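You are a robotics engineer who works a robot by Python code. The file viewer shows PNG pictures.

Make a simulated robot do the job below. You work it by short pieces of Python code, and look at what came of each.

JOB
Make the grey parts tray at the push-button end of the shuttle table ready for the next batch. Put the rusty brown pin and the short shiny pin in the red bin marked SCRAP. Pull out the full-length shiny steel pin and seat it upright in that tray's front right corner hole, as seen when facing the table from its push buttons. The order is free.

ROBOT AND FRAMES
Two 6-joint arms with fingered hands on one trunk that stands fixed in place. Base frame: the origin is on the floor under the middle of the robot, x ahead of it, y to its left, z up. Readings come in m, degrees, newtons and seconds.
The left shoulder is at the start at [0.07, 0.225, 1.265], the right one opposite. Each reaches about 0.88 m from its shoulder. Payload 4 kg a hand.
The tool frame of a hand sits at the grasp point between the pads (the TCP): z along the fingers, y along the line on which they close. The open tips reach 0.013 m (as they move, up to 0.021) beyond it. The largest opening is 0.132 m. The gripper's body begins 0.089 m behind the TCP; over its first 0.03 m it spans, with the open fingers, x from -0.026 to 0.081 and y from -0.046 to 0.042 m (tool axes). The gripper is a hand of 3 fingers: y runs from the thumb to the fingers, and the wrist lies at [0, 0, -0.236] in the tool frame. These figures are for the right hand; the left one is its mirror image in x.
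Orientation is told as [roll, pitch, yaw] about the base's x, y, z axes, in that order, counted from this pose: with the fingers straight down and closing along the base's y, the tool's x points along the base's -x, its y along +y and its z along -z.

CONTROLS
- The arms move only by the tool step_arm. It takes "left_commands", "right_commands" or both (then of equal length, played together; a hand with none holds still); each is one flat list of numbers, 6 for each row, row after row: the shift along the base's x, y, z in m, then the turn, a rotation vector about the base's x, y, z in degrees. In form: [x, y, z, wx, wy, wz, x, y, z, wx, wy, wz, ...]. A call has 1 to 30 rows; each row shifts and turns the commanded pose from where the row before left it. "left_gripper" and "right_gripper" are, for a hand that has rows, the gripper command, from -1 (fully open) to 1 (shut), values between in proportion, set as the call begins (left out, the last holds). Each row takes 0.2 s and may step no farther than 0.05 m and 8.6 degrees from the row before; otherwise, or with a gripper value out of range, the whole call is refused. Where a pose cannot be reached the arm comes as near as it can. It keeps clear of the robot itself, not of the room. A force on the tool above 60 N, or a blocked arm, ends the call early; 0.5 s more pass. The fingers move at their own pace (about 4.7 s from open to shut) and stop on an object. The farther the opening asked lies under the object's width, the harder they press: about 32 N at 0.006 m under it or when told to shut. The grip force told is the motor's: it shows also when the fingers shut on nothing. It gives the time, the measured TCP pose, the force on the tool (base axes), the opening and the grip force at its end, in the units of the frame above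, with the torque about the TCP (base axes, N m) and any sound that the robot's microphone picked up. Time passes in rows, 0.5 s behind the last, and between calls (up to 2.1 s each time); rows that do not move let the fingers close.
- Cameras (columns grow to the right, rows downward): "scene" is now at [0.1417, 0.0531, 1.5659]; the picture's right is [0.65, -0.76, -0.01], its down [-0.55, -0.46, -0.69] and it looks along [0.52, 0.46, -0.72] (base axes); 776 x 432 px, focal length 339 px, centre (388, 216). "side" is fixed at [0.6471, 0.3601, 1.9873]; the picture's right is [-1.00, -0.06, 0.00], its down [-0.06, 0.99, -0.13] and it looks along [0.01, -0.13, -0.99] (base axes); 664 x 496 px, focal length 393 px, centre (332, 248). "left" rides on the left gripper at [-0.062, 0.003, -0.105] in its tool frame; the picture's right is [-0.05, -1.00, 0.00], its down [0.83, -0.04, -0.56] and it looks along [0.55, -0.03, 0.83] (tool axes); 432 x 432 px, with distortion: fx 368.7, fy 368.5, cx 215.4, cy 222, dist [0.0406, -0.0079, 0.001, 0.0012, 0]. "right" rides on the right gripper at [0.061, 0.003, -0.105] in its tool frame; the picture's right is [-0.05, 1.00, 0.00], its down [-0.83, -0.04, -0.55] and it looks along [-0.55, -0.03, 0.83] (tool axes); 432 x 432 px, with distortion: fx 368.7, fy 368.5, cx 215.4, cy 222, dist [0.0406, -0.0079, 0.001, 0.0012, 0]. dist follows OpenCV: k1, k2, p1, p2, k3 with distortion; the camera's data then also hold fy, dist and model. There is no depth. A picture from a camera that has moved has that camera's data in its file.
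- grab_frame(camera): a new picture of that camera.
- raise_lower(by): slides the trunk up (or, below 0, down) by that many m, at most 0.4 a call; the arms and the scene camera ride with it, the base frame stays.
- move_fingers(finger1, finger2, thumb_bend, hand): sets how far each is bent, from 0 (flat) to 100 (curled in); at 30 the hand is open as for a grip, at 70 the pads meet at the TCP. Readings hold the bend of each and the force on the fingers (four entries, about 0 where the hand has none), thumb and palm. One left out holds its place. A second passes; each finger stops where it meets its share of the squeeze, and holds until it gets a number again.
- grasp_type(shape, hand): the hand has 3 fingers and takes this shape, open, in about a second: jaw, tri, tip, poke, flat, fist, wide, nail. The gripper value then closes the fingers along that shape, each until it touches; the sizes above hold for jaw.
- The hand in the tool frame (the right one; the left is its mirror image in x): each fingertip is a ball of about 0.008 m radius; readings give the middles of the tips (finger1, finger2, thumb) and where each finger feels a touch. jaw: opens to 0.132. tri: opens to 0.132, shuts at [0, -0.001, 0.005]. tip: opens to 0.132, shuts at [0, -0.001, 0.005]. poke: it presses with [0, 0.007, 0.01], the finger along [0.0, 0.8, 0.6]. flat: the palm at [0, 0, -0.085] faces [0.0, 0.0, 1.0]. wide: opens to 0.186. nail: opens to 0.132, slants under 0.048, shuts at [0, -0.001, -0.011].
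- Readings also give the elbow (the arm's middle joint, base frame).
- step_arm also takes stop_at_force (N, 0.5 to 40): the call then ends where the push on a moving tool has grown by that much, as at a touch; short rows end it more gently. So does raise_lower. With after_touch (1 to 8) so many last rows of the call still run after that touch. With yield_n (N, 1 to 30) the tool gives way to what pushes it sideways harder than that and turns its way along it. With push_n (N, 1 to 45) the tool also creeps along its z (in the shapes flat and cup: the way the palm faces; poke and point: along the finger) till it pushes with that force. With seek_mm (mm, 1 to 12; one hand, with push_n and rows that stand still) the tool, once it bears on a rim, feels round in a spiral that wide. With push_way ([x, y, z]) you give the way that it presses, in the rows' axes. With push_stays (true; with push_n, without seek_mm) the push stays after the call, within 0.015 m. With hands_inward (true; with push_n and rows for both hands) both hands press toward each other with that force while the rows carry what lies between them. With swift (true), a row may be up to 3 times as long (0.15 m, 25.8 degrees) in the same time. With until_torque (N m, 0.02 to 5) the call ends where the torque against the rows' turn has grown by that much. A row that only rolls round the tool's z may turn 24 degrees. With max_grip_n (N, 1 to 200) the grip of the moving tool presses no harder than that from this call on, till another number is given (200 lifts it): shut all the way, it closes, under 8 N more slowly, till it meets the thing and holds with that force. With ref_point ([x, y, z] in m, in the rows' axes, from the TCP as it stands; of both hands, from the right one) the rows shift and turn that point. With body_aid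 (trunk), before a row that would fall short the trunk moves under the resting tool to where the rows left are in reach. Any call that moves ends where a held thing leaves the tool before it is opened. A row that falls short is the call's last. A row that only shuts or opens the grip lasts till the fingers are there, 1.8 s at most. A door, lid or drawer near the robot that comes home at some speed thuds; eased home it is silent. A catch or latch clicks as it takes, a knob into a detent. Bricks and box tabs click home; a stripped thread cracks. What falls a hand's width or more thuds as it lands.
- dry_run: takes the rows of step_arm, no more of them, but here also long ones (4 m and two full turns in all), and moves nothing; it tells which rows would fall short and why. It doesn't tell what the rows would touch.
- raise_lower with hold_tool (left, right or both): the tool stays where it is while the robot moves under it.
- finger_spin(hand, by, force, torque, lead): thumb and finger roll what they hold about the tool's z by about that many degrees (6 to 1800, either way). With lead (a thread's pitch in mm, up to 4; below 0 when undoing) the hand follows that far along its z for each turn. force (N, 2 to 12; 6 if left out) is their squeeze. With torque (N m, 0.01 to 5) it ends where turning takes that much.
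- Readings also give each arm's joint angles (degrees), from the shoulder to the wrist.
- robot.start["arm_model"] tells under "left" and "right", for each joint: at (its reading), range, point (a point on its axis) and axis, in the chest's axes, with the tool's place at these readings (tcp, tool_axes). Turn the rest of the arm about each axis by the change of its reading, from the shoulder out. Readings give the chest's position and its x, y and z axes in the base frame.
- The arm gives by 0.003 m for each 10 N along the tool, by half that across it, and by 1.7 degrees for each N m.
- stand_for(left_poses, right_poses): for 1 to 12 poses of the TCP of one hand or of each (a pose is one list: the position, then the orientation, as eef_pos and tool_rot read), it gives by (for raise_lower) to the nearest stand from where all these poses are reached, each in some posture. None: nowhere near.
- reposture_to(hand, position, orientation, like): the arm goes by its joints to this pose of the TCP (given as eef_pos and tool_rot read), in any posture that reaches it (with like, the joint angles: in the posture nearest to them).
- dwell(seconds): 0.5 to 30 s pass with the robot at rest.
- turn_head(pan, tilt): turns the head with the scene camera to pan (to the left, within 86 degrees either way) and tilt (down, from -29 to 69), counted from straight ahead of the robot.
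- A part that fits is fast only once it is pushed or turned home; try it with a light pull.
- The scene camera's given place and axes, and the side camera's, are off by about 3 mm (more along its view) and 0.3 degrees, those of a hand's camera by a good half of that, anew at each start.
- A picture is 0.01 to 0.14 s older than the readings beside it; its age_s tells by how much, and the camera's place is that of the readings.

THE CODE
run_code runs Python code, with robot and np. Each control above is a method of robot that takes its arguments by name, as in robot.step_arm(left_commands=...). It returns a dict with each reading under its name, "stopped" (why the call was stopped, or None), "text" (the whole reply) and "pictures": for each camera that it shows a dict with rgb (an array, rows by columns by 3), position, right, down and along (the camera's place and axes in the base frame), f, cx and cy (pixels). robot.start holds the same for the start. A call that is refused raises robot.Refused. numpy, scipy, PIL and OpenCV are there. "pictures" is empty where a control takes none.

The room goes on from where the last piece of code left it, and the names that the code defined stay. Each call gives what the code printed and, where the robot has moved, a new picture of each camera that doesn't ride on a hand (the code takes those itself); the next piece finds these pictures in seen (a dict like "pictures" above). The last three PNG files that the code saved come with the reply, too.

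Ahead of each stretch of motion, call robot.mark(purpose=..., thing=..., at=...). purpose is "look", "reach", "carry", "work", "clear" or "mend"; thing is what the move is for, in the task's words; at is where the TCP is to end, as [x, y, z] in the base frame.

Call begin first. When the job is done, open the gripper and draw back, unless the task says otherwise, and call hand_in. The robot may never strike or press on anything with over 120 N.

Request:
begin()

```text
The code runs in /workdir/runs/start0.
time: 0.0
left_eef_pos: [0.4436, 0.436, 1.1133]
left_tool_rot: [0.6, 2.7, -0.5]
left_wrist_force: [0.2, -0.4, 0.0]
left_torque: [0.02, 0.0, 0.01]
left_finger_gap: 0.1318
left_grip_force: 0.1
left_shape: jaw
left_bend: [30.0, 30.0, 30.0]
left_finger forces: [0.1, 0.0, 0.0, 0.1, 0.0, 0.1]
left_fingertips: [[-0.012, 0.0751, 0.0049], [0.0116, 0.074, 0.0048], [-0.0002, -0.0744, 0.0042]]
left_joint angles: [171.6, 55.1, 0.0, 107.9, 121.1, 73.5, -75.1]
left_elbow: [0.1249, 0.4914, 1.4448]
right_eef_pos: [0.6604, -0.2236, 1.1121]
right_tool_rot: [0.2, 0.0, 0.2]
right_wrist_force: [0.5, 0.4, -1.0]
right_torque: [0.02, 0.03, -0.01]
right_finger_gap: 0.132
right_grip_force: 0.1
right_shape: jaw
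right_bend: [30.0, 30.0, 30.0]
right_finger forces: [0.0, 0.0, 0.0, 0.0, 0.1, 0.0]
right_fingertips: [[0.0119, 0.0733, 0.0052], [-0.0119, 0.0737, 0.0055], [0.0009, -0.0744, 0.0036]]
right_joint angles: [132.0, 0.0, 0.0, 65.1, 0.1, -65.8, -90.1]
right_elbow: [0.3305, -0.2273, 1.4582]
trunk travel left (down, up): [-0.798, 0.042]
chest position: [0.024, 0.0009, 1.2637]
chest axes: [[0.9998, 0.0, -0.0192], [0.0, 1.0, -0.0002], [0.0192, 0.0001, 0.9998]]
head pan, tilt: [40.7, 45.2]
at 0 s; pictures: scene, side
```

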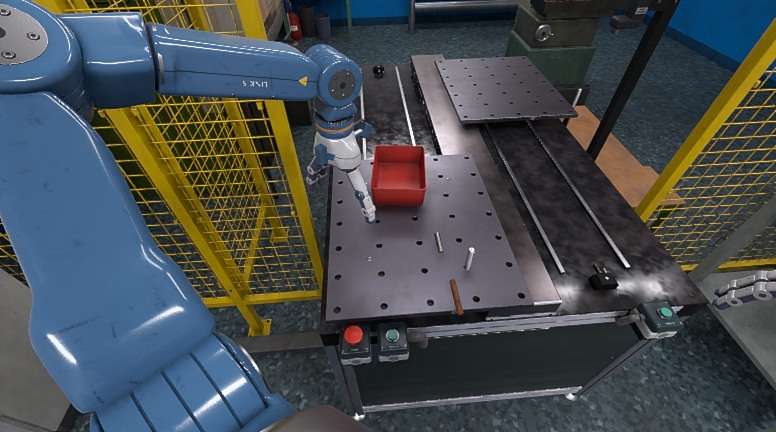

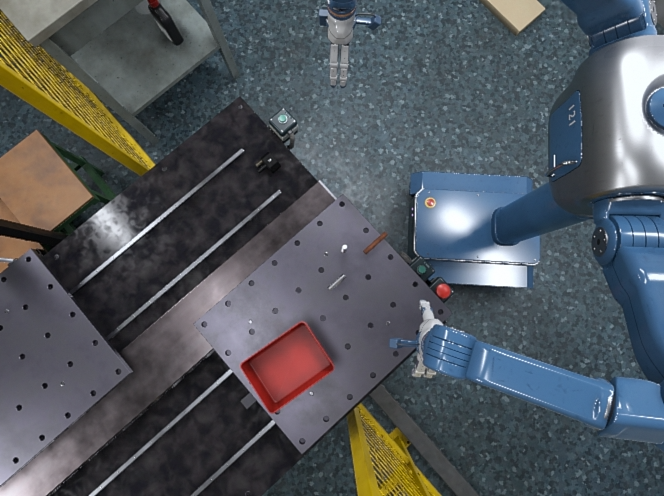

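```python
from PIL import Image
import cv2
print(robot.start.keys())
print(robot.start['arm_model'])
P={c:robot.grab_frame(camera=c)['pictures'][c] for c in ['scene','side','left','right']}
for c,p in P.items(): print(c,{k:v for k,v in p.items() if k!='rgb'})
def crop(p,box,s,name):
    im=Image.fromarray(p['rgb'] if isinstance(p,dict) else p).crop(box)
    im.resize((im.width*s,im.height*s),Image.BICUBIC).save(name)
crop(P['scene'],(310,130,570,370),4,'a.png')
crop(P['side'],(180,170,470,470),4,'b.png')
crop(P['left'],(0,0,432,432),2,'c.png')
```

```text
dict_keys(['stopped', 'text', 'time', 'left_eef_pos', 'left_tool_rot', 'left_wrist_force', 'left_torque', 'left_finger_gap', 'left_grip_force', 'left_shape', 'left_bend', 'left_finger forces', 'left_fingertips', 'left_joint angles', 'left_elbow', 'right_eef_pos', 'right_tool_rot', 'right_wrist_force', 'right_torque', 'right_finger_gap', 'right_grip_force', 'right_shape', 'right_bend', 'right_finger forces', 'right_fingertips', 'right_joint angles', 'right_elbow', 'trunk travel left (down, up)', 'chest position', 'chest axes', 'head pan, tilt', 'pictures', 'arm_model'])
{'left': {'at': [171.61, 55.08, 0.0, 107.87, 121.11, 73.5, -75.14], 'range': [[-66.0, 170.0], [-23.0, 147.0], [0.0, 0.0], [2.0, 144.0], [-164.0, 164.0], [-115.0, 115.0], [-172.0, 172.0]], 'point': [[0.0457, 0.1548, 0.0014], [0.0457, 0.2248, 0.0014], [0.0528, 0.3042, 0.0563], [0.0989, 0.4893, 0.1808], [0.2038, 0.4871, 0.1658], [0.4027, 0.4328, 0.1021], [0.4023, 0.4335, 0.0471]], 'axis': [[0.0, -1.0, -0.0002], [-0.9919, 0.0, 0.127], [0.0, 0.0, 0.0], [-0.1041, 0.5726, -0.8132], [-0.9217, 0.2516, 0.2952], [0.2661, 0.9639, 0.0092], [0.0089, -0.012, 0.9999]], 'slides': [False, False, False, False, False, False, False], 'tcp': [0.4007, 0.4356, -0.1342], 'tool_axes':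 [[-0.9999, 0.0099, 0.009], [0.01, 0.9999, 0.0119], [-0.0089, 0.012, -0.9999]]}, 'right': {'at': [131.99, 0.01, 0.0, 65.15, 0.11, -65.78, -90.14], 'range': [[-66.0, 170.0], [-23.0, 147.0], [0.0, 0.0], [2.0, 144.0], [-164.0, 164.0], [-115.0, 115.0], [-172.0, 172.0]], 'point': [[0.0457, -0.1552, 0.0013], [0.0457, -0.2252, 0.0013], [0.1164, -0.2252, 0.0674], [0.3018, -0.2253, 0.1997], [0.4072, -0.2253, 0.1894], [0.6073, -0.2253, 0.1083], [0.6094, -0.2252, 0.0533]], 'axis': [[0.0, -1.0, -0.0002], [0.6831, 0.0001, -0.7304], [0.0, 0.0, 0.0], [0.0002, 1.0, 0.0003], [0.9268, -0.0001, -0.3756], [-0.0009, -1.0, -0.0021], [0.0377, 0.0021, -0.9993]], 'slides': [False, False, False, False, False, False, False], 'tcp': [0.6162, -0.2248, -0.1279], 'tool_axes': [[-0.9993, -0.0015, -0.0377], [-0.0016, 1.0, 0.002], [0.0377, 0.0021, -0.9993]]}}
scene {'position': array([0.1417, 0.0531, 1.5659]), 'right': array([ 0.6519, -0.7582, -0.0124]), 'down': array([-0.5518, -0.4631, -0.6936]), 'along': array([ 0.5201,  0.459 , -0.7203]), 'f': 339.1, 'cx': 388.0, 'cy': 216.0, 'age_s': 0.129}
side {'position': array([0.6471, 0.3601, 1.9873]), 'right': array([-0.9983, -0.0585,  0.    ]), 'down': array([-0.058 ,  0.99  , -0.1284]), 'along': array([ 0.0075, -0.1282, -0.9917]), 'f': 393.0, 'cx': 332.0, 'cy': 248.0, 'age_s': 0.118}
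left {'position': array([0.5096, 0.4387, 1.2166]), 'right': array([ 0.0411, -0.999 , -0.0152]), 'down': array([-0.8035, -0.042 ,  0.5939]), 'along': array([-0.5939, -0.0122, -0.8045]), 'f': 368.7, 'cx': 215.4, 'cy': 222.0, 'fy': 368.5, 'dist': array([ 0.0406, -0.0079,  0.001 ,  0.0012,  0.    ]), 'model': 'radial', 'age_s': 0.111}
right {'position': array([ 0.599 , -0.2223,  1.2178]), 'right': array([5.230e-02, 9.986e-01, 8.000e-04]), 'down': array([ 0.8307, -0.044 ,  0.5549]), 'along': array([ 0.5542, -0.0283, -0.8319]), 'f': 368.7, 'cx': 215.4, 'cy': 222.0, 'fy': 368.5, 'dist': array([ 0.0406, -0.0079,  0.001 ,  0.0012,  0.    ]), 'model': 'radial', 'age_s': 0.124}
at 0 s; pictures: a.png, b.png, c.png
```

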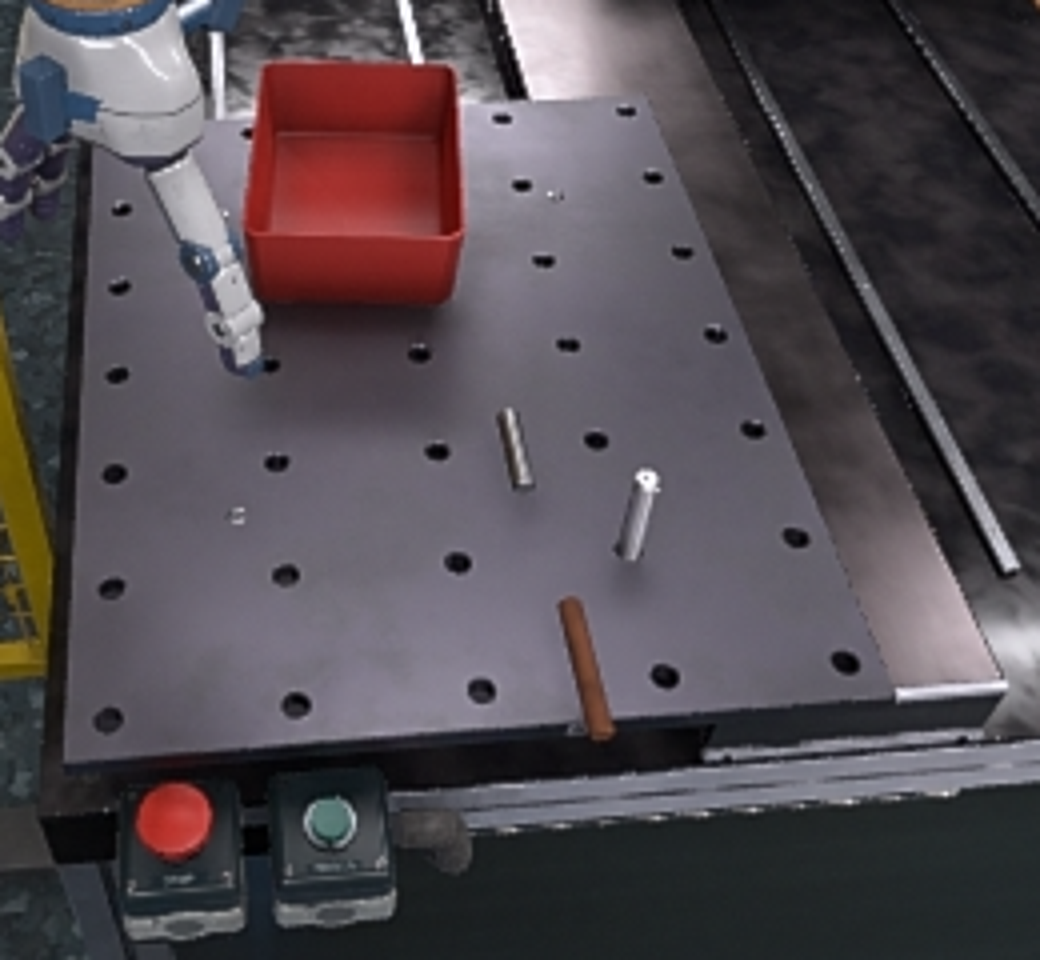

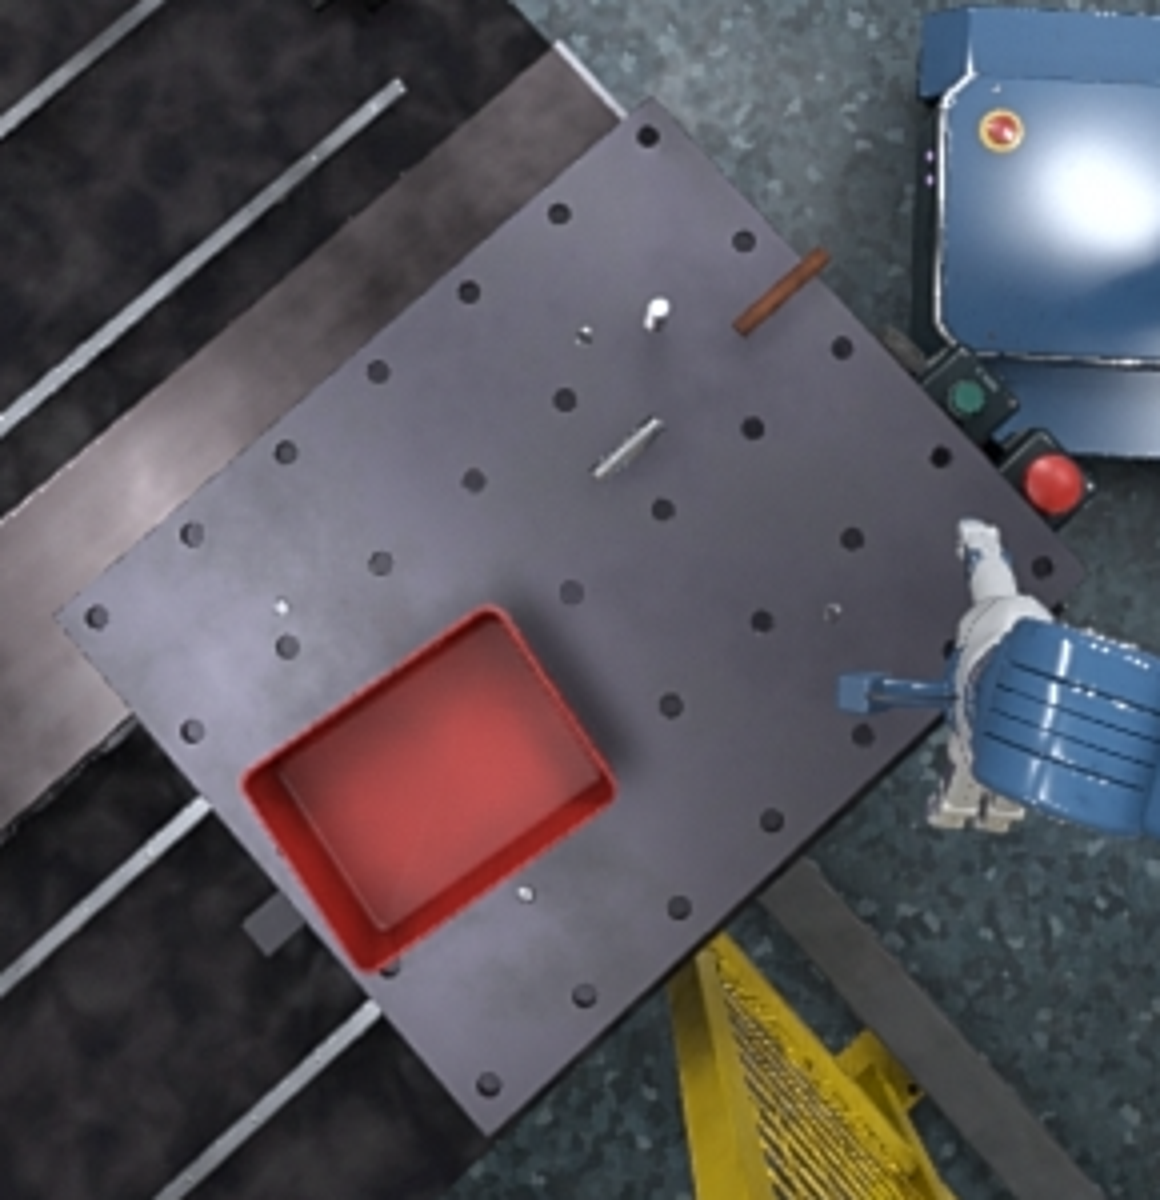

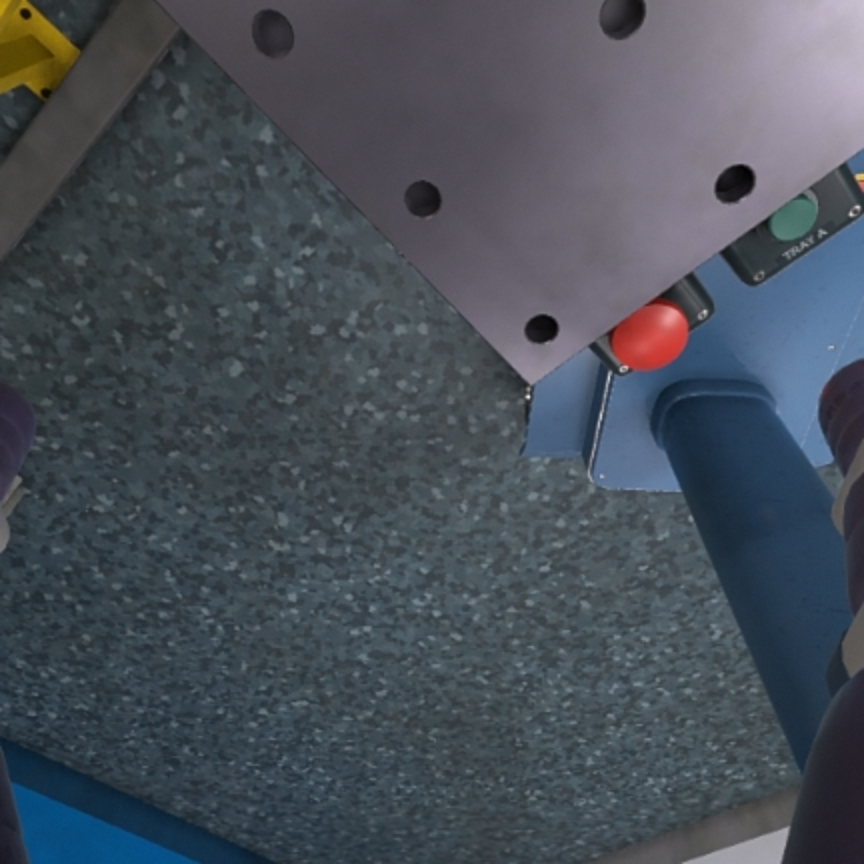

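```python
from scipy.optimize import least_squares
from scipy.spatial.transform import Rotation as Rot
np.set_printoptions(precision=4,suppress=True,linewidth=160)
def ray(p,uv):
    u,v=uv
    if 'dist' in p:
        K=np.array([[p['f'],0,p['cx']],[0,p['fy'],p['cy']],[0,0,1]])
        x,y=cv2.undistortPoints(np.array([[[u,v]]],float),K,np.array(p['dist']))[0,0]
    else: x,y=(u-p['cx'])/p['f'],(v-p['cy'])/p['f']
    d=p['along']+x*p['right']+y*p['down']
    return np.array(p['position']),d/np.linalg.norm(d)
def proj(p,X):
    d=np.array(X,float)-p['position']
    z=d@p['along'];x=d@p['right']/z;y=d@p['down']/z
    if 'dist' in p:
        k1,k2,p1,p2,k3=p['dist'];r2=x*x+y*y;q=1+k1*r2+k2*r2**2+k3*r2**3
        x,y=x*q+2*p1*x*y+p2*(r2+2*x*x),y*q+p1*(r2+2*y*y)+2*p2*x*y
    return np.stack([p['cx']+p['f']*x,p['cy']+p.get('fy',p['f'])*y],-1)
def tri(*obs):
    A=np.zeros((3,3));b=np.zeros(3);rs=[ray(p,uv) for p,uv in obs]
    for o,d in rs:
        M=np.eye(3)-np.outer(d,d);A+=M;b+=M@o
    X=np.linalg.solve(A,b)
    return X,[round(float(np.linalg.norm(np.cross(X-o,d))),4) for o,d in rs]
def onz(p,uv,z):
    o,d=ray(p,uv);return o+d*(z-o[2])/d[2]
S=lambda x,y:(310+x/4,130+y/4)
T=lambda x,y:(180+x/4,170+y/4)
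# holes (row from front, col from left)
hs={(0,0):(108,720),(0,1):(296,705),(0,2):(482,690),(0,3):(665,676),(0,4):(845,662),(1,0):(112,588),(1,1):(286,575),(1,2):(458,563),(1,4):(796,538),(2,0):(115,474),(2,1):(276,462),(2,2):(438,452),(2,3):(596,440),(2,4):(753,429),(3,0):(117,375),(3,2):(420,354),(3,3):(568,345),(3,4):(715,334),(4,0):(119,287),(4,3):(543,261),(4,4):(682,252),(5,0):(121,209),(5,3):(521,185),(5,4):(652,177),(6,3):(502,119),(6,4):(626,111)}
ht={(0,0):(1042,567),(0,1):(940,457),(0,2):(842,347),(0,3):(744,241),(0,4):(648,135),(1,1):(852,539),(1,2):(753,428),(1,4):(559,213),(2,0):(862,735),(2,1):(762,621),(2,2):(663,510),(2,3):(565,400),(2,4):(469,292),(3,0):(772,821),(3,1):(671,705),(3,2):(571,592),(3,3):(473,481),(3,4):(378,372),(4,0):(679,908),(4,3):(380,563),(4,4):(286,452),(5,0):(584,995),(5,3):(287,647),(5,4):(191,534),(6,0):(488,1084),(6,3):(192,731),(6,4):(96,617)}
hl={(0,0):(542,329),(0,1):(735,183),(1,0):(423,199),(1,1):(622,16),(2,0):(273,33)}
H={}
for k in hs:
    if k in ht:
        X,e=tri((P['scene'],S(*hs[k])),(P['side'],T(*ht[k])));H[k]=X;print(k,X,e)
for k in hl:
    print('L',k,tri((P['scene'],S(*hs[k])),(P['left'],np.array(hl[k])/2)))
for n,a,b in [('rust far',(569,601),(739,329)),('rust near',(602,735),(825,256)),('short far',(507,411),(596,473)),('short near',(524,486),(660,422)),('pin top',(646,479),(658,308)),('bin fl',(246,236),(617,793)),('bin fr',(463,238),(495,602)),('bin br',(456,65),(240,778)),('bin bl',(264,63),(367,974))]:
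    print(n,tri((P['scene'],S(*a)),(P['side'],T(*b))))
crop(P['scene'],(420,220,540,325),9,'a.png')
crop(P['side'],(310,190,410,300),9,'b.png')
```

```text
(0, 0) [0.3437 0.3804 0.8892] [0.0036, 0.0036]
(0, 1) [0.4169 0.3086 0.8887] [0.003, 0.003]
(0, 2) [0.489  0.2356 0.8913] [0.0024, 0.0024]
(0, 3) [0.5616 0.1637 0.8911] [0.0017, 0.0017]
(0, 4) [0.6337 0.0914 0.8919] [0.0017, 0.0017]
(1, 1) [0.4763 0.3685 0.8909] [0.0028, 0.0028]
(1, 2) [0.5485 0.2959 0.8913] [0.0024, 0.0024]
(1, 4) [0.6935 0.1516 0.8923] [0.0017, 0.0017]
(2, 0) [0.4637 0.5005 0.8917] [0.0038, 0.0038]
(2, 1) [0.5356 0.4282 0.8934] [0.0036, 0.0036]
(2, 2) [0.6082 0.356  0.8926] [0.0023, 0.0023]
(2, 3) [0.6806 0.2841 0.8937] [0.0022, 0.0022]
(2, 4) [0.7529 0.212  0.8942] [0.0018, 0.0018]
(3, 0) [0.5225 0.5601 0.8935] [0.0037, 0.0037]
(3, 2) [0.6678 0.4158 0.8949] [0.0028, 0.0028]
(3, 3) [0.7404 0.3442 0.8939] [0.0026, 0.0026]
(3, 4) [0.8119 0.2723 0.896 ] [0.0021, 0.0021]
(4, 0) [0.582  0.6199 0.8952] [0.004, 0.004]
(4, 3) [0.7999 0.4042 0.8945] [0.0031, 0.0031]
(4, 4) [0.8709 0.3317 0.8962] [0.0024, 0.0024]
(5, 0) [0.6416 0.679  0.897 ] [0.0046, 0.0046]
(5, 3) [0.8583 0.4641 0.8972] [0.0031, 0.0031]
(5, 4) [0.9306 0.392  0.8976] [0.003, 0.003]
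(6, 3) [0.9176 0.5234 0.8975] [0.0033, 0.0033]
(6, 4) [0.9898 0.4517 0.8984] [0.0031, 0.0031]
L (0, 0) (array([0.3415, 0.3825, 0.8905]), [0.0005, 0.0005])
L (0, 1) (array([0.4148, 0.3098, 0.8911]), [0.0006, 0.0006])
L (1, 0) (array([0.4022, 0.4432, 0.8902]), [0.0006, 0.0006])
L (1, 1) (array([0.4746, 0.3702, 0.8919]), [0.0003, 0.0003])
L (2, 0) (array([0.4629, 0.5039, 0.8901]), [0.001, 0.001])
rust far (array([0.5625, 0.2283, 0.9011]), [0.0023, 0.0023])
rust near (array([0.5051, 0.1711, 0.8963]), [0.0006, 0.0006])
short far (array([0.655 , 0.335 , 0.9066]), [0.0038, 0.0038])
short near (array([0.6141, 0.2956, 0.9017]), [0.0018, 0.0018])
pin top (array([0.6212, 0.2244, 0.9599]), [0.0019, 0.0019])
bin fl (array([0.6292, 0.5366, 0.9593]), [0.0032, 0.0032])
bin fr (array([0.715 , 0.4209, 0.9652]), [0.0021, 0.0021])
bin br (array([0.8672, 0.5391, 0.9693]), [0.0025, 0.0025])
bin bl (array([0.7776, 0.6532, 0.9682]), [0.0037, 0.0037])
at 0 s; pictures: a.png, b.png
```

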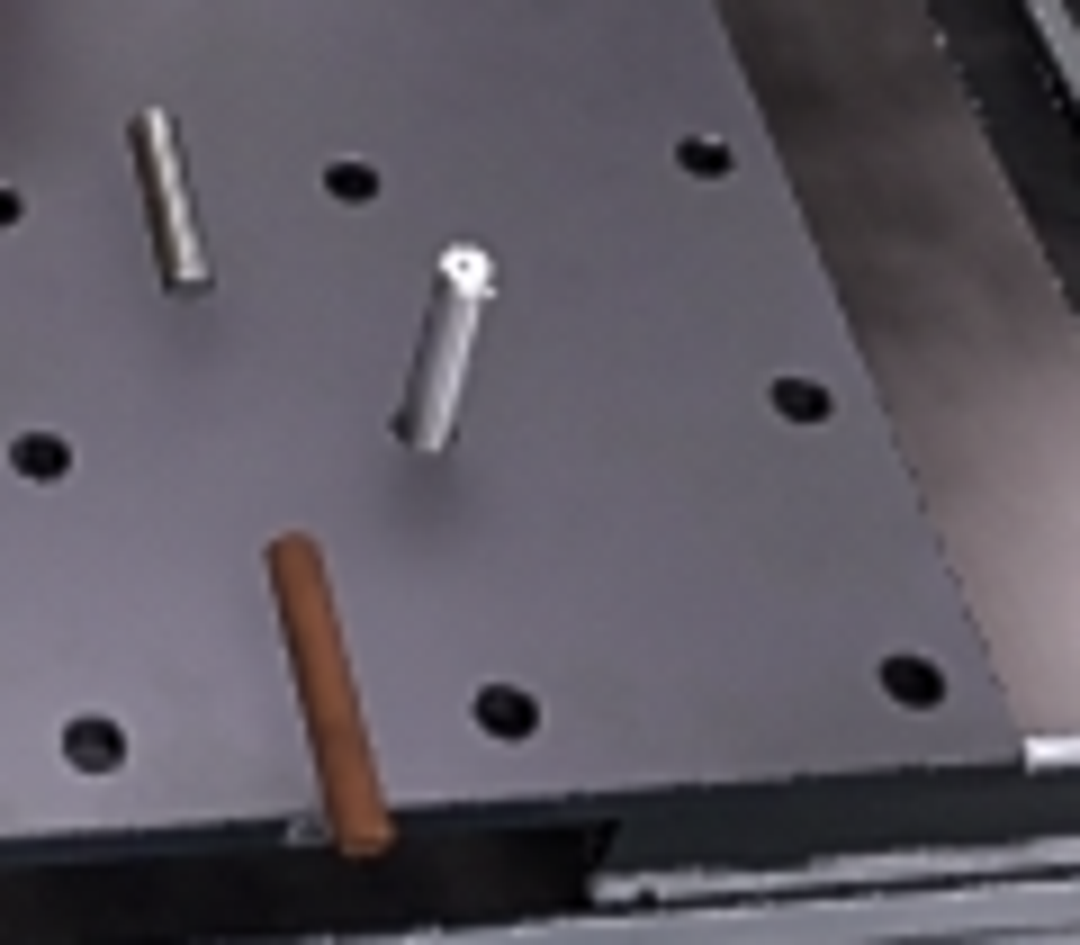

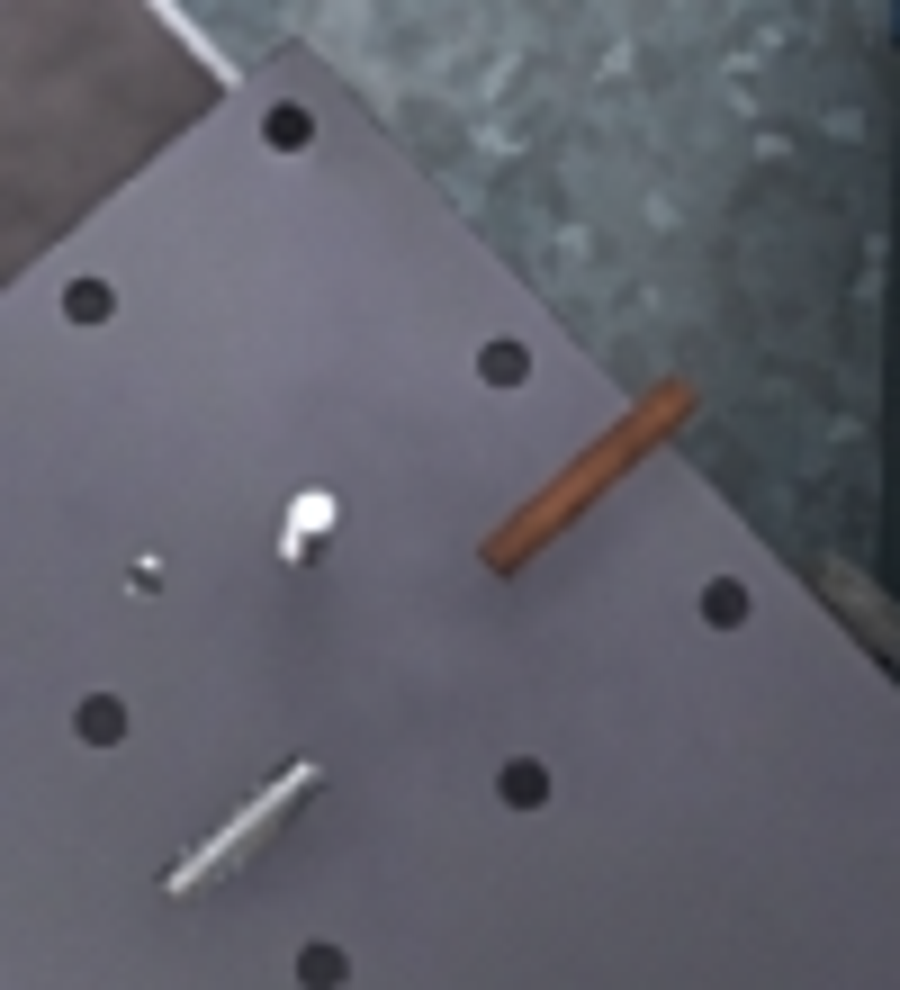

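```python
def refine(p,uv,r):
    g=p['rgb'].astype(float).mean(2);u,v=uv
    for it in range(3):
        x0,y0=int(round(u-0.5)),int(round(v-0.5));R=int(r+3)
        if x0-R<0 or y0-R<0 or x0+R>=g.shape[1] or y0+R>=g.shape[0]: return np.array(uv,float)
        yy,xx=np.mgrid[y0-R:y0+R+1,x0-R:x0+R+1];w=g[yy,xx];d=np.hypot(xx+.5-u,yy+.5-v)
        bg=np.median(w[(d>r)&(d<r+3)]);fg=np.percentile(w[d<r*0.35],75)
        m=np.clip((bg-w)/(bg-fg)*1.3-0.2,0,1)*(d<=r)
        u,v=(m*(xx+.5)).sum()/m.sum(),(m*(yy+.5)).sum()/m.sum()
    return np.array([u,v])
obs=[]
for k,v in hs.items(): obs.append(('scene',k,refine(P['scene'],S(*v),5.5)))
for k,v in ht.items(): obs.append(('side',k,refine(P['side'],T(*v),4.5)))
for k,v in hl.items(): obs.append(('left',k,np.array(v)/2))
def adj(p,d):
    q=dict(p);M=np.array([p['right'],p['down'],p['along']]).T
    M2=M@Rot.from_rotvec(d[3:6]).as_matrix()
    q['position']=p['position']+M@d[:3];q['right'],q['down'],q['along']=M2.T
    return q
def hole(g,k):
    a=np.array([np.cos(g[3]),np.sin(g[3]),0]);r=np.array([a[1],-a[0],0])
    return g[:3]+a*g[4]*k[0]+r*g[5]*k[1]
cams=['scene','side','left']
def res(x):
    g=x[:6];C={c:adj(P[c],x[6+6*i:12+6*i]) for i,c in enumerate(cams)}
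    r=[(proj(C[c],hole(g,k))-uv)/0.3 for c,k,uv in obs]
    for i,s in enumerate([1,1,0.55]): r.append(x[6+6*i:12+6*i]/(s*np.array([.002,.002,.004,.0035,.0035,.0035])))
    return np.concatenate(r)
sol=least_squares(res,np.r_[0.342,0.382,0.89,np.pi/4,0.085,0.1025,np.zeros(18)],x_scale=0.01)
G=sol.x[:6];print(G,np.degrees(G[3]),sol.x[6:].reshape(3,6),np.std(sol.fun))
C={c:adj(P[c],sol.x[6+6*i:12+6*i]) for i,c in enumerate(cams)}
print('src',hole(G,(1,3)),'dst',hole(G,(0,4)))
S9=lambda x,y:(420+x/9,220+y/9);T9=lambda x,y:(310+x/9,190+y/9)
for n,a,b in [('rust far',(291,548),(491,564)),('rust near',(366,838),(686,386)),('short far',(148,122),(168,886)),('short near',(188,281),(315,768)),('pin top',(465,266),(314,512))]:
    print(n,tri((C['scene'],S9(*a)),(C['side'],T9(*b))),onz(C['scene'],S9(*a),G[2]+.0068),onz(C['side'],T9(*b),G[2]+.0068))
for n,a,b in [('bin fl',(246,236),(617,793)),('bin fr',(463,238),(495,602)),('bin br',(456,65),(240,778)),('bin bl',(264,63),(367,974))]:
    print(n,tri((C['scene'],S(*a)),(C['side'],T(*b))))
print('fence',onz(C['scene'],(260,328),0),onz(C['side'],(400,440),0))
for pose in [[0.534,0.2,0.9,0,0,45],[0.635,0.315,0.9,0,0,45],[0.635,0.315,1.0,0,0,45],[0.62,0.224,0.94,0,0,45],[0.634,0.091,0.94,0,0,45],[0.735,0.53,0.92,0,-30,45],[0.735,0.53,0.92,0,-30,30],[0.735,0.53,1.02,0,-30,30]]:
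    print(pose,robot.stand_for(left_poses=[pose])['text'])
```

```text
[0.3427 0.3799 0.8908 0.7876 0.0853 0.1022] 45.12681721493932 [[-0.0035 -0.0015  0.0047 -0.0042  0.0072  0.0015]
 [-0.0002  0.0007 -0.0062 -0.001   0.001  -0.0005]
 [ 0.0015 -0.0004  0.0012  0.0001  0.0027 -0.002 ]] 2.0963818085272172
src [0.6202 0.2239 0.8908] dst [0.6325 0.0914 0.8908]
rust far (array([0.5623, 0.2286, 0.8965]), [0.0001, 0.0001]) [0.5616 0.2283 0.8976] [0.5623 0.2288 0.8976]
rust near (array([0.504 , 0.1699, 0.9001]), [0.0005, 0.0005]) [0.5051 0.1708 0.8976] [0.5039 0.169  0.8976]
short far (array([0.6561, 0.3359, 0.8989]), [0.0016, 0.0016]) [0.6562 0.3379 0.8976] [0.6569 0.3345 0.8976]
short near (array([0.6138, 0.2956, 0.9005]), [0.0001, 0.0001]) [0.6159 0.2966 0.8976] [0.6136 0.2955 0.8976]
pin top (array([0.6199, 0.2241, 0.9598]), [0.0001, 0.0001]) [0.6691 0.2413 0.8976] [0.6183 0.2157 0.8976]
bin fl (array([0.6301, 0.5379, 0.955 ]), [0.0004, 0.0004])
bin fr (array([0.7161, 0.4217, 0.9608]), [0.0006, 0.0006])
bin br (array([0.8708, 0.541 , 0.9623]), [0.001, 0.001])
bin bl (array([0.7806, 0.656 , 0.9613]), [0.0005, 0.0005])
fence [0.299  1.0251 0.    ] [0.2786 1.0165 0.    ]
[0.534, 0.2, 0.9, 0, 0, 45] by: 0.0
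[0.635, 0.315, 0.9, 0, 0, 45] by: -0.1
[0.635, 0.315, 1.0, 0, 0, 45] by: 0.0
[0.62, 0.224, 0.94, 0, 0, 45] by: -0.1
[0.634, 0.091, 0.94, 0, 0, 45] by: -0.1
[0.735, 0.53, 0.92, 0, -30, 45] by: None
[0.735, 0.53, 0.92, 0, -30, 30] by: None
[0.735, 0.53, 1.02, 0, -30, 30] by: None
at 0 s; pictures: scene, side
```

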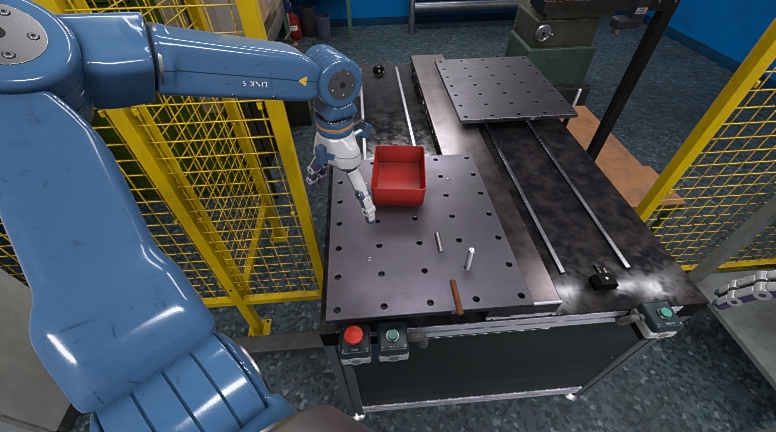

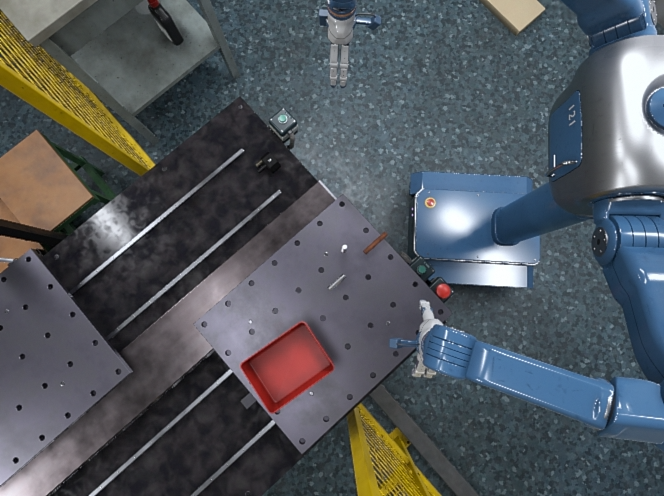

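```python
R0=np.diag([-1.,1,-1])
def RT(rpy): return Rot.from_euler('xyz',rpy,degrees=True).as_matrix()@R0
st=robot.start
for h in ['left','right']:
    for t in st[h+'_fingertips']:
        X=np.array(st[h+'_eef_pos'])+RT(st[h+'_tool_rot'])@np.array(t)
        print(h,proj(C['scene'],X),proj(C['side'],X))
am=st['arm_model']['left']
def fk(q):
    R=np.eye(3);t=np.zeros(3);pts=[]
    for i in range(7):
        p=np.array(am['point'][i]);a=np.array(am['axis'][i]);pts.append(R@p+t)
        if np.linalg.norm(a)<.5: continue
        Ri=Rot.from_rotvec(a/np.linalg.norm(a)*np.radians(q[i]-am['at'][i])).as_matrix()
        t=t+R@(p-Ri@p);R=R@Ri
    return R@np.array(am['tcp'])+t,R@np.array(am['tool_axes']).T,np.array(pts)
for e in [2,10,20,30,40,60]:
    q=list(am['at']);q[3]=e;_,_,pts=fk(q);print(e,np.linalg.norm(pts[5]-pts[1]))
for xy in [(0.715,0.50),(0.725,0.505),(0.735,0.515)]:
  for pit in [-30,-35,-40,-45]:
    for yaw in [25,45]:
        print(xy,pit,yaw,robot.stand_for(left_poses=[[*xy,0.925,0,pit,yaw]])['text'])
```

```text
left [320.7886 182.1546] [415.0259 372.6329]
left [312.2139 187.7678] [425.9761 372.9681]
left [370.1391 219.9283] [423.0265 303.939 ]
right [720.577 305.238] [343.7328  83.9827]
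right [722.1765 294.2531] [333.8307  83.6856]
right [859.9852 365.1974] [342.3726  26.9509]
2 0.6410214278914638
10 0.6428599537161156
20 0.6407544911557117
30 0.6337728146520556
40 0.6219680695474937
60 0.5842848471356559
(0.715, 0.5) -30 25 by: -0.1
(0.715, 0.5) -30 45 by: -0.1
(0.715, 0.5) -35 25 by: -0.1
(0.715, 0.5) -35 45 by: -0.1
(0.715, 0.5) -40 25 by: -0.1
(0.715, 0.5) -40 45 by: -0.1
(0.715, 0.5) -45 25 by: -0.1
(0.715, 0.5) -45 45 by: -0.1
(0.725, 0.505) -30 25 by: -0.1
(0.725, 0.505) -30 45 by: -0.1
(0.725, 0.505) -35 25 by: -0.1
(0.725, 0.505) -35 45 by: -0.1
(0.725, 0.505) -40 25 by: -0.1
(0.725, 0.505) -40 45 by: -0.1
(0.725, 0.505) -45 25 by: -0.1
(0.725, 0.505) -45 45 by: -0.1
(0.735, 0.515) -30 25 by: -0.1
(0.735, 0.515) -30 45 by: None
(0.735, 0.515) -35 25 by: -0.1
(0.735, 0.515) -35 45 by: -0.1
(0.735, 0.515) -40 25 by: -0.1
(0.735, 0.515) -40 45 by: -0.1
(0.735, 0.515) -45 25 by: -0.1
(0.735, 0.515) -45 45 by: -0.1
at 0 s; pictures: scene, side
```

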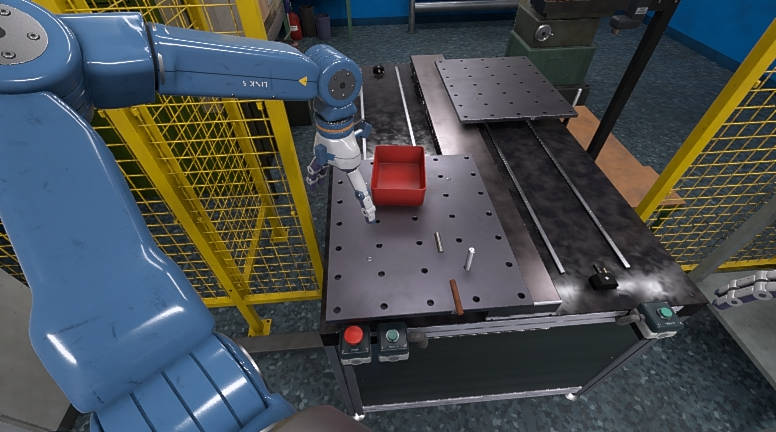

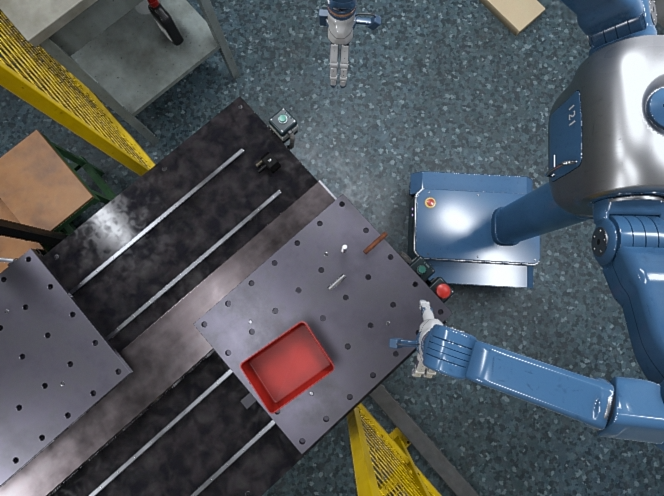

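```python
def seg(p0,R0_,p1,R1): return list(np.array(p1)-np.array(p0))+list(np.degrees(Rot.from_matrix(R1@R0_.T).as_rotvec()))
def dry(poses,p=None,R=None):
    p=np.array(st['left_eef_pos']) if p is None else p;R=RT(st['left_tool_rot']) if R is None else R
    rows=[]
    for q in poses:
        R1=RT(q[3:]);rows+=seg(p,R,q[:3],R1);p=np.array(q[:3]);R=R1
    print(robot.dry_run(left_commands=[float(x) for x in rows])['text'])
dry([[0.534,0.2,1.0,0,0,45],[0.534,0.2,0.895,0,0,45],[0.534,0.2,0.96,0,0,45],[0.58,0.36,1.02,0,-10,45],[0.725,0.51,1.02,0,-30,40],[0.725,0.51,0.92,0,-30,40],[0.725,0.51,1.0,0,-30,40],[0.635,0.315,1.0,0,0,45],[0.635,0.315,0.895,0,0,45],[0.635,0.315,1.0,0,0,45],[0.62,0.224,0.94,0,0,45],[0.634,0.091,0.94,0,0,45]])
Rc=np.array(st['chest axes']).T;pc=np.array(st['chest position'])
def ik(pose,dz=0,q0=[140,0,0,80,180,60,-90]):
    Rt=RT(pose[3:])
    def f(x):
        q=[x[0],x[1],0,*x[2:]];t,R,_=fk(q)
        return np.r_[(pc+[0,0,dz]+Rc@t-pose[:3])*10,Rot.from_matrix(Rc@R@Rt.T).as_rotvec()]
    s=least_squares(f,[q0[0],q0[1],*q0[3:]]);return np.round(s.x,1),round(float(np.abs(s.fun).max()),4)
for dz in [0,-0.1]:
  for pose in [[0.534,0.2,0.9,0,0,45],[0.635,0.315,0.9,0,0,45],[0.62,0.224,0.94,0,0,45],[0.634,0.091,0.94,0,0,45],[0.725,0.51,0.92,0,-30,40]]: print(dz,pose,ik(np.array(pose),dz))
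```

```text
left hand would fall short: row 1, 2, 3, 4, 8, 9, 10, 11, 12 (row 1: joint 4 at its end (1 is at the shoulder); short by 0.098 m and 16.0 degrees; another posture of the arm reaches the last pose; with body_aid the robot looks for a place from which the rows are in reach)
left fingertips at the last pose, as now bent (base frame): [[0.589, 0.152, 0.936], [0.572, 0.135, 0.936], [0.686, 0.038, 0.937]]
0 [0.534, 0.2, 0.9, 0, 0, 45] (array([121. ,  -4.4,  93.5, 185. ,  27.5, -45.6]), 0.0)
0 [0.635, 0.315, 0.9, 0, 0, 45] (array([107. ,  10.1,  59.1, 176. ,  47.6, -52. ]), 0.0)
0 [0.62, 0.224, 0.94, 0, 0, 45] (array([115.9,  -0.2,  70.6, 180.1,  45.3, -44.9]), 0.0)
0 [0.634, 0.091, 0.94, 0, 0, 45] (array([111.3, -15.3,  59. , 187. ,  51.8, -35.1]), 0.0)
0 [0.725, 0.51, 0.92, 0, -30, 40] (array([ 98.7,  21.2,  42.8, 154.2,  28.9, -52. ]), 0.0)
-0.1 [0.534, 0.2, 0.9, 0, 0, 45] (array([135.1,  -4.8,  97.9, 185.6,  37.3, -46.1]), 0.0)
-0.1 [0.635, 0.315, 0.9, 0, 0, 45] (array([119.7,  10.6,  64.7, 173.6,  54.8, -50.5]), 0.0)
-0.1 [0.62, 0.224, 0.94, 0, 0, 45] (array([127.4,  -0.2,  73. , 180.2,  54.5, -44.9]), 0.0)
-0.1 [0.634, 0.091, 0.94, 0, 0, 45] (array([122.8, -15.7,  61.7, 189.7,  60.4, -36.6]), 0.0)
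-0.1 [0.725, 0.51, 0.92, 0, -30, 40] (array([113.2,  22.5,  51.2, 149.1,  34.8, -51.4]), 0.0)
at 0 s; pictures: scene, side
```

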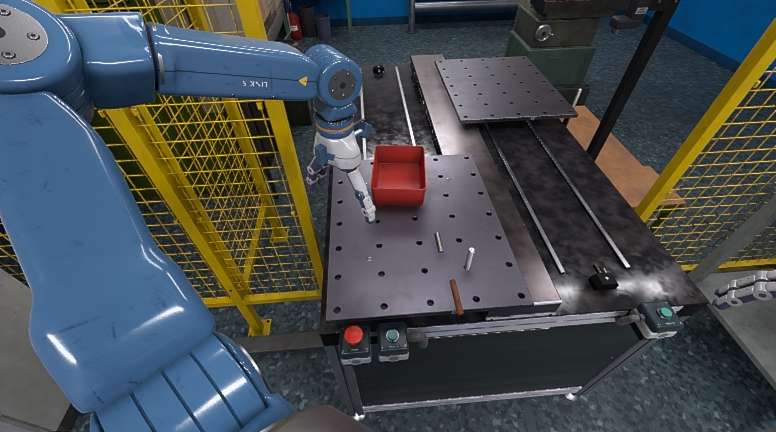

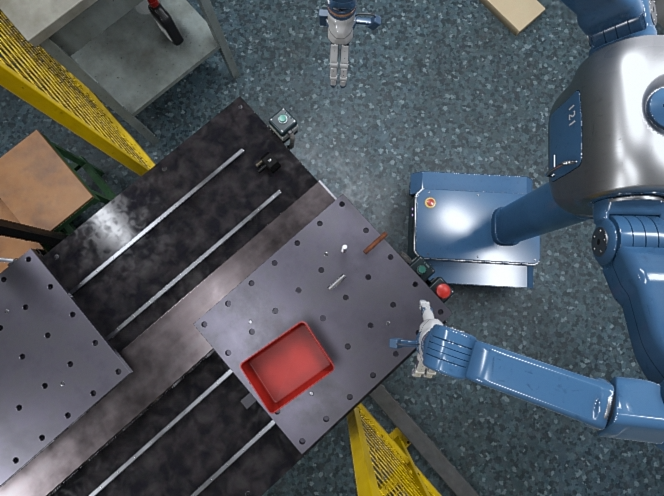

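```python
qa=np.array(st['left_joint angles'])
x,e=ik(np.array([0.533-0.021,0.199,1.05+0.01,0,0,45]),0,[140,0,0,90,0,-40,135]);qb=np.array([x[0],x[1],0,*x[2:]]);print(qb,e)
for s in np.linspace(0,1,11):
    t,R,pts=fk(qa+(qb-qa)*s);print(round(s,1),pc+Rc@t+[.021,0,-.01],pc+Rc@pts[5],pc+Rc@pts[3])
# fence near post: scene and side rays
for uv in [(355,410),(365,495),(440,490)]:
    print([onz(C['side'],uv,z)[:2] for z in (0.3,0.9,1.3)])
for uv in [(318,285),(290,160),(245,5)]:
    print([onz(C['scene'],uv,z)[:2] for z in (0.1,0.5,0.9,1.3)])
```

```text
[145.4  -5.5   0.  103.3   6.7 -42.2 133.1] 0.0
0.0 [0.4429 0.4363 1.1115] [0.4285 0.4336 1.3577] [0.1264 0.4903 1.4424]
0.1 [0.501  0.472  1.1272] [0.4373 0.419  1.3635] [0.1396 0.4693 1.466 ]
0.2 [0.56   0.4867 1.1566] [0.447  0.402  1.3672] [0.1545 0.4456 1.4864]
0.3 [0.6154 0.4739 1.189 ] [0.4573 0.3825 1.3684] [0.1707 0.4195 1.5034]
0.4 [0.6609 0.4342 1.2127] [0.4678 0.3609 1.3671] [0.1877 0.3912 1.5165]
0.5 [0.6899 0.3748 1.2186] [0.4781 0.3373 1.3628] [0.205  0.361  1.5256]
0.6 [0.6972 0.3079 1.203 ] [0.4878 0.312  1.3556] [0.222  0.3293 1.5307]
0.7 [0.6808 0.2474 1.1686] [0.4965 0.2852 1.3452] [0.2381 0.2965 1.5317]
0.8 [0.6428 0.2055 1.1238] [0.5037 0.2573 1.3318] [0.253  0.2629 1.5287]
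0.9 [0.5901 0.1893 1.0803] [0.509  0.2284 1.3154] [0.266  0.2289 1.5219]
1.0 [0.5328 0.1991 1.0498] [0.5119 0.199  1.2961] [0.2768 0.1948 1.5115]
[array([0.5238, 0.8115]), array([0.5675, 0.6521]), array([0.5967, 0.5458])]
[array([0.4668, 1.1359]), array([0.5307, 0.8615]), array([0.5734, 0.6786])]
[array([0.1662, 1.0995]), array([0.3366, 0.838 ]), array([0.4503, 0.6637])]
[array([0.611 , 0.9322]), array([0.483 , 0.6935]), array([0.355 , 0.4547]), array([0.227, 0.216])]
[array([1.1725, 1.8639]), array([0.8911, 1.3705]), array([0.6096, 0.8771]), array([0.3281, 0.3838])]
[array([3.1434, 5.415 ]), array([2.3233, 3.9511]), array([1.5032, 2.4873]), array([0.6831, 1.0234])]
at 0 s; pictures: none, as the robot has not moved
```

```python
def show(r):
    global last
    last=r
    print('stopped:',r['stopped'])
    print('\n'.join(l for l in r['text'].split('\n') if not l.startswith(('right_','chest','head'))))
robot.mark(purpose='reach',thing='rusty brown pin',at=[0.533,0.199,0.892])
r=robot.grasp_type(shape='nail',hand='left')
r=robot.reposture_to(hand='left',position=[0.533,0.199,1.05],orientation=[0,0,45],like=[float(v) for v in qb]);show(r)
L1=robot.grab_frame(camera='left')['pictures']['left'];crop(L1,(0,0,432,432),2,'a.png')
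```

```text
stopped: None
time: 5.2
left_eef_pos: [0.5365, 0.199, 1.0483]
left_tool_rot: [0.0, 0.1, 44.9]
left_wrist_force: [0.5, -0.8, 0.6]
left_torque: [0.01, -0.01, 0.02]
left_finger_gap: 0.1318
left_grip_force: 0.0
left_shape: nail
left_bend: [30.0, 30.0, 30.0]
left_finger forces: [0.1, 0.1, 0.1, 0.1, 0.1, 0.0]
left_fingertips: [[-0.012, 0.0751, 0.0049], [0.0116, 0.074, 0.0048], [-0.0002, -0.0744, 0.0042]]
left_joint angles: [145.5, -5.3, 0.0, 103.7, 6.6, -40.7, 133.1]
left_elbow: [0.2782, 0.1949, 1.5114]
trunk travel left (down, up): [-0.798, 0.042]
at 5 s; pictures: scene, side, a.png
```

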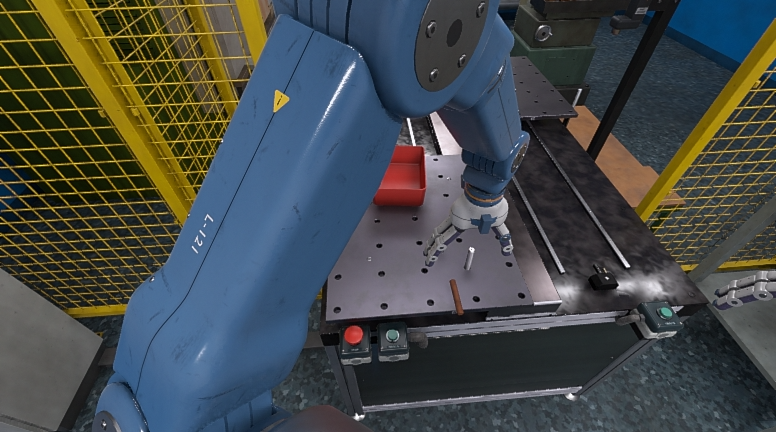

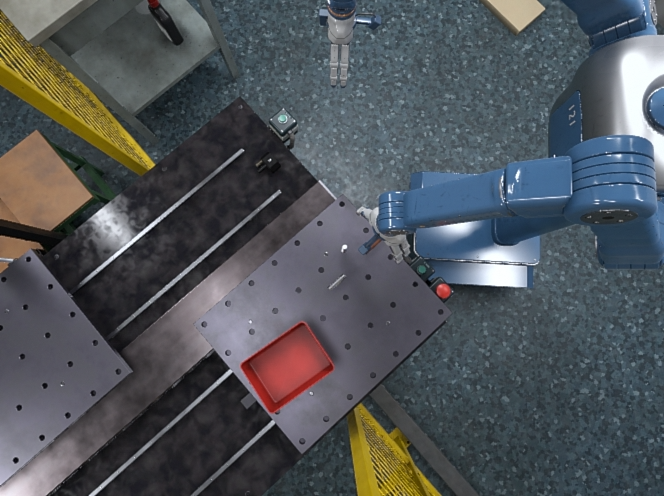

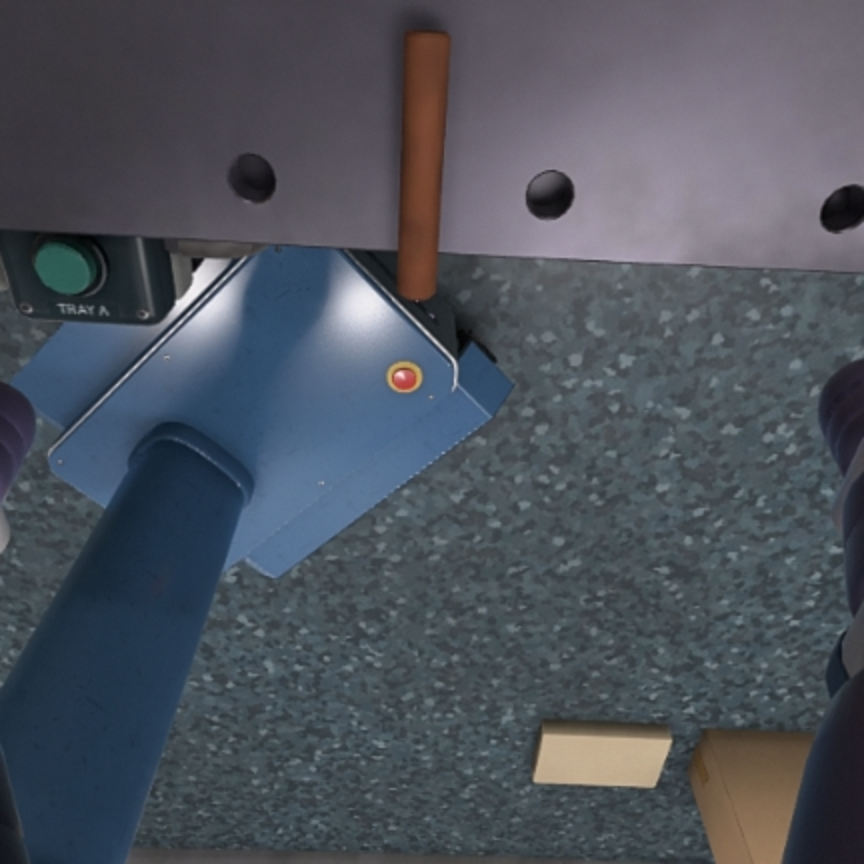

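```python
Z=G[2]
dL=sol.x[18:24]
for cam in (L1,adj(L1,dL)):
    for k,uv in {(0,2):(252,178),(0,3):(550,194.5),(0,4):(846,208)}.items(): print(k,onz(cam,np.array(uv)/2,Z),hole(G,k))
    a=onz(cam,(427.5/2,34/2),Z+.007);b=onz(cam,(417/2,291/2),Z+.007);print(a,b,(a+b)/2,np.linalg.norm(a-b),np.degrees(np.arctan2(*(a-b)[[1,0]])))
    print('dia',np.linalg.norm(onz(cam,(402/2,150/2),Z+.007)-onz(cam,(443.5/2,152/2),Z+.007)),'hole',np.linalg.norm(onz(cam,(526/2,193/2),Z)-onz(cam,(574.5/2,195.5/2),Z)))
def cur(): return np.array(last['left_eef_pos']),RT(last['left_tool_rot'])
dry([[0.534,0.2,0.888,0,0,45],[0.534,0.2,0.96,0,0,45],[0.58,0.36,1.02,0,-10,45],[0.725,0.51,1.02,0,-27,40],[0.725,0.51,0.91,0,-27,40],[0.725,0.51,1.0,0,-27,40],[0.635,0.315,1.0,0,0,45],[0.635,0.315,0.888,0,0,45],[0.635,0.315,1.0,0,0,45],[0.62,0.224,0.94,0,0,45],[0.634,0.091,0.93,0,0,45]],*cur())
for pit in (-20,-24,-28,-32):
    print(pit);dry([[0.58,0.36,1.02,0,-10,45],[0.73,0.52,1.02,0,pit,35],[0.73,0.52,0.905,0,pit,35]],*cur())
```

```text
(0, 2) [0.4872 0.2393 0.8908] [0.4876 0.2356 0.8908]
(0, 3) [0.5603 0.1661 0.8908] [0.56   0.1635 0.8908]
(0, 4) [0.6335 0.0928 0.8908] [0.6325 0.0914 0.8908]
[0.5616 0.2313 0.8978] [0.5038 0.1731 0.8978] [0.5327 0.2022 0.8978] 0.08201145903751483 45.194578822708266
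dia 0.013681308753880019 hole 0.017001230791859563
(0, 2) [0.4888 0.2377 0.8908] [0.4876 0.2356 0.8908]
(0, 3) [0.5617 0.165  0.8908] [0.56   0.1635 0.8908]
(0, 4) [0.6348 0.0922 0.8908] [0.6325 0.0914 0.8908]
[0.5628 0.2299 0.8978] [0.5055 0.1718 0.8978] [0.5341 0.2008 0.8978] 0.0816074572938615 45.37541458692
dia 0.013614646947761523 hole 0.01692707779748828
every row is in reach
left fingertips at the last pose, as now bent (base frame): [[0.587, 0.152, 0.927], [0.57, 0.135, 0.927], [0.684, 0.038, 0.928]]
-20
left hand would fall short: row 3 (row 3: the arm is stretched; short by 0.058 m and 0.0 degrees; the last pose is in reach with the trunk moved by -0.1 m; with body_aid the robot looks for a place from which the rows are in reach)
left fingertips at the last pose, as now bent (base frame): [[0.695, 0.588, 0.906], [0.676, 0.575, 0.898], [0.771, 0.459, 0.903]]
-24
every row is in reach
left fingertips at the last pose, as now bent (base frame): [[0.695, 0.588, 0.907], [0.677, 0.575, 0.897], [0.771, 0.46, 0.903]]
-28
every row is in reach
left fingertips at the last pose, as now bent (base frame): [[0.695, 0.588, 0.908], [0.677, 0.576, 0.897], [0.771, 0.46, 0.903]]
-32
every row is in reach
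left fingertips at the last pose, as now bent (base frame): [[0.694, 0.588, 0.909], [0.678, 0.576, 0.896], [0.771, 0.46, 0.903]]
at 5 s; pictures: scene, side
```

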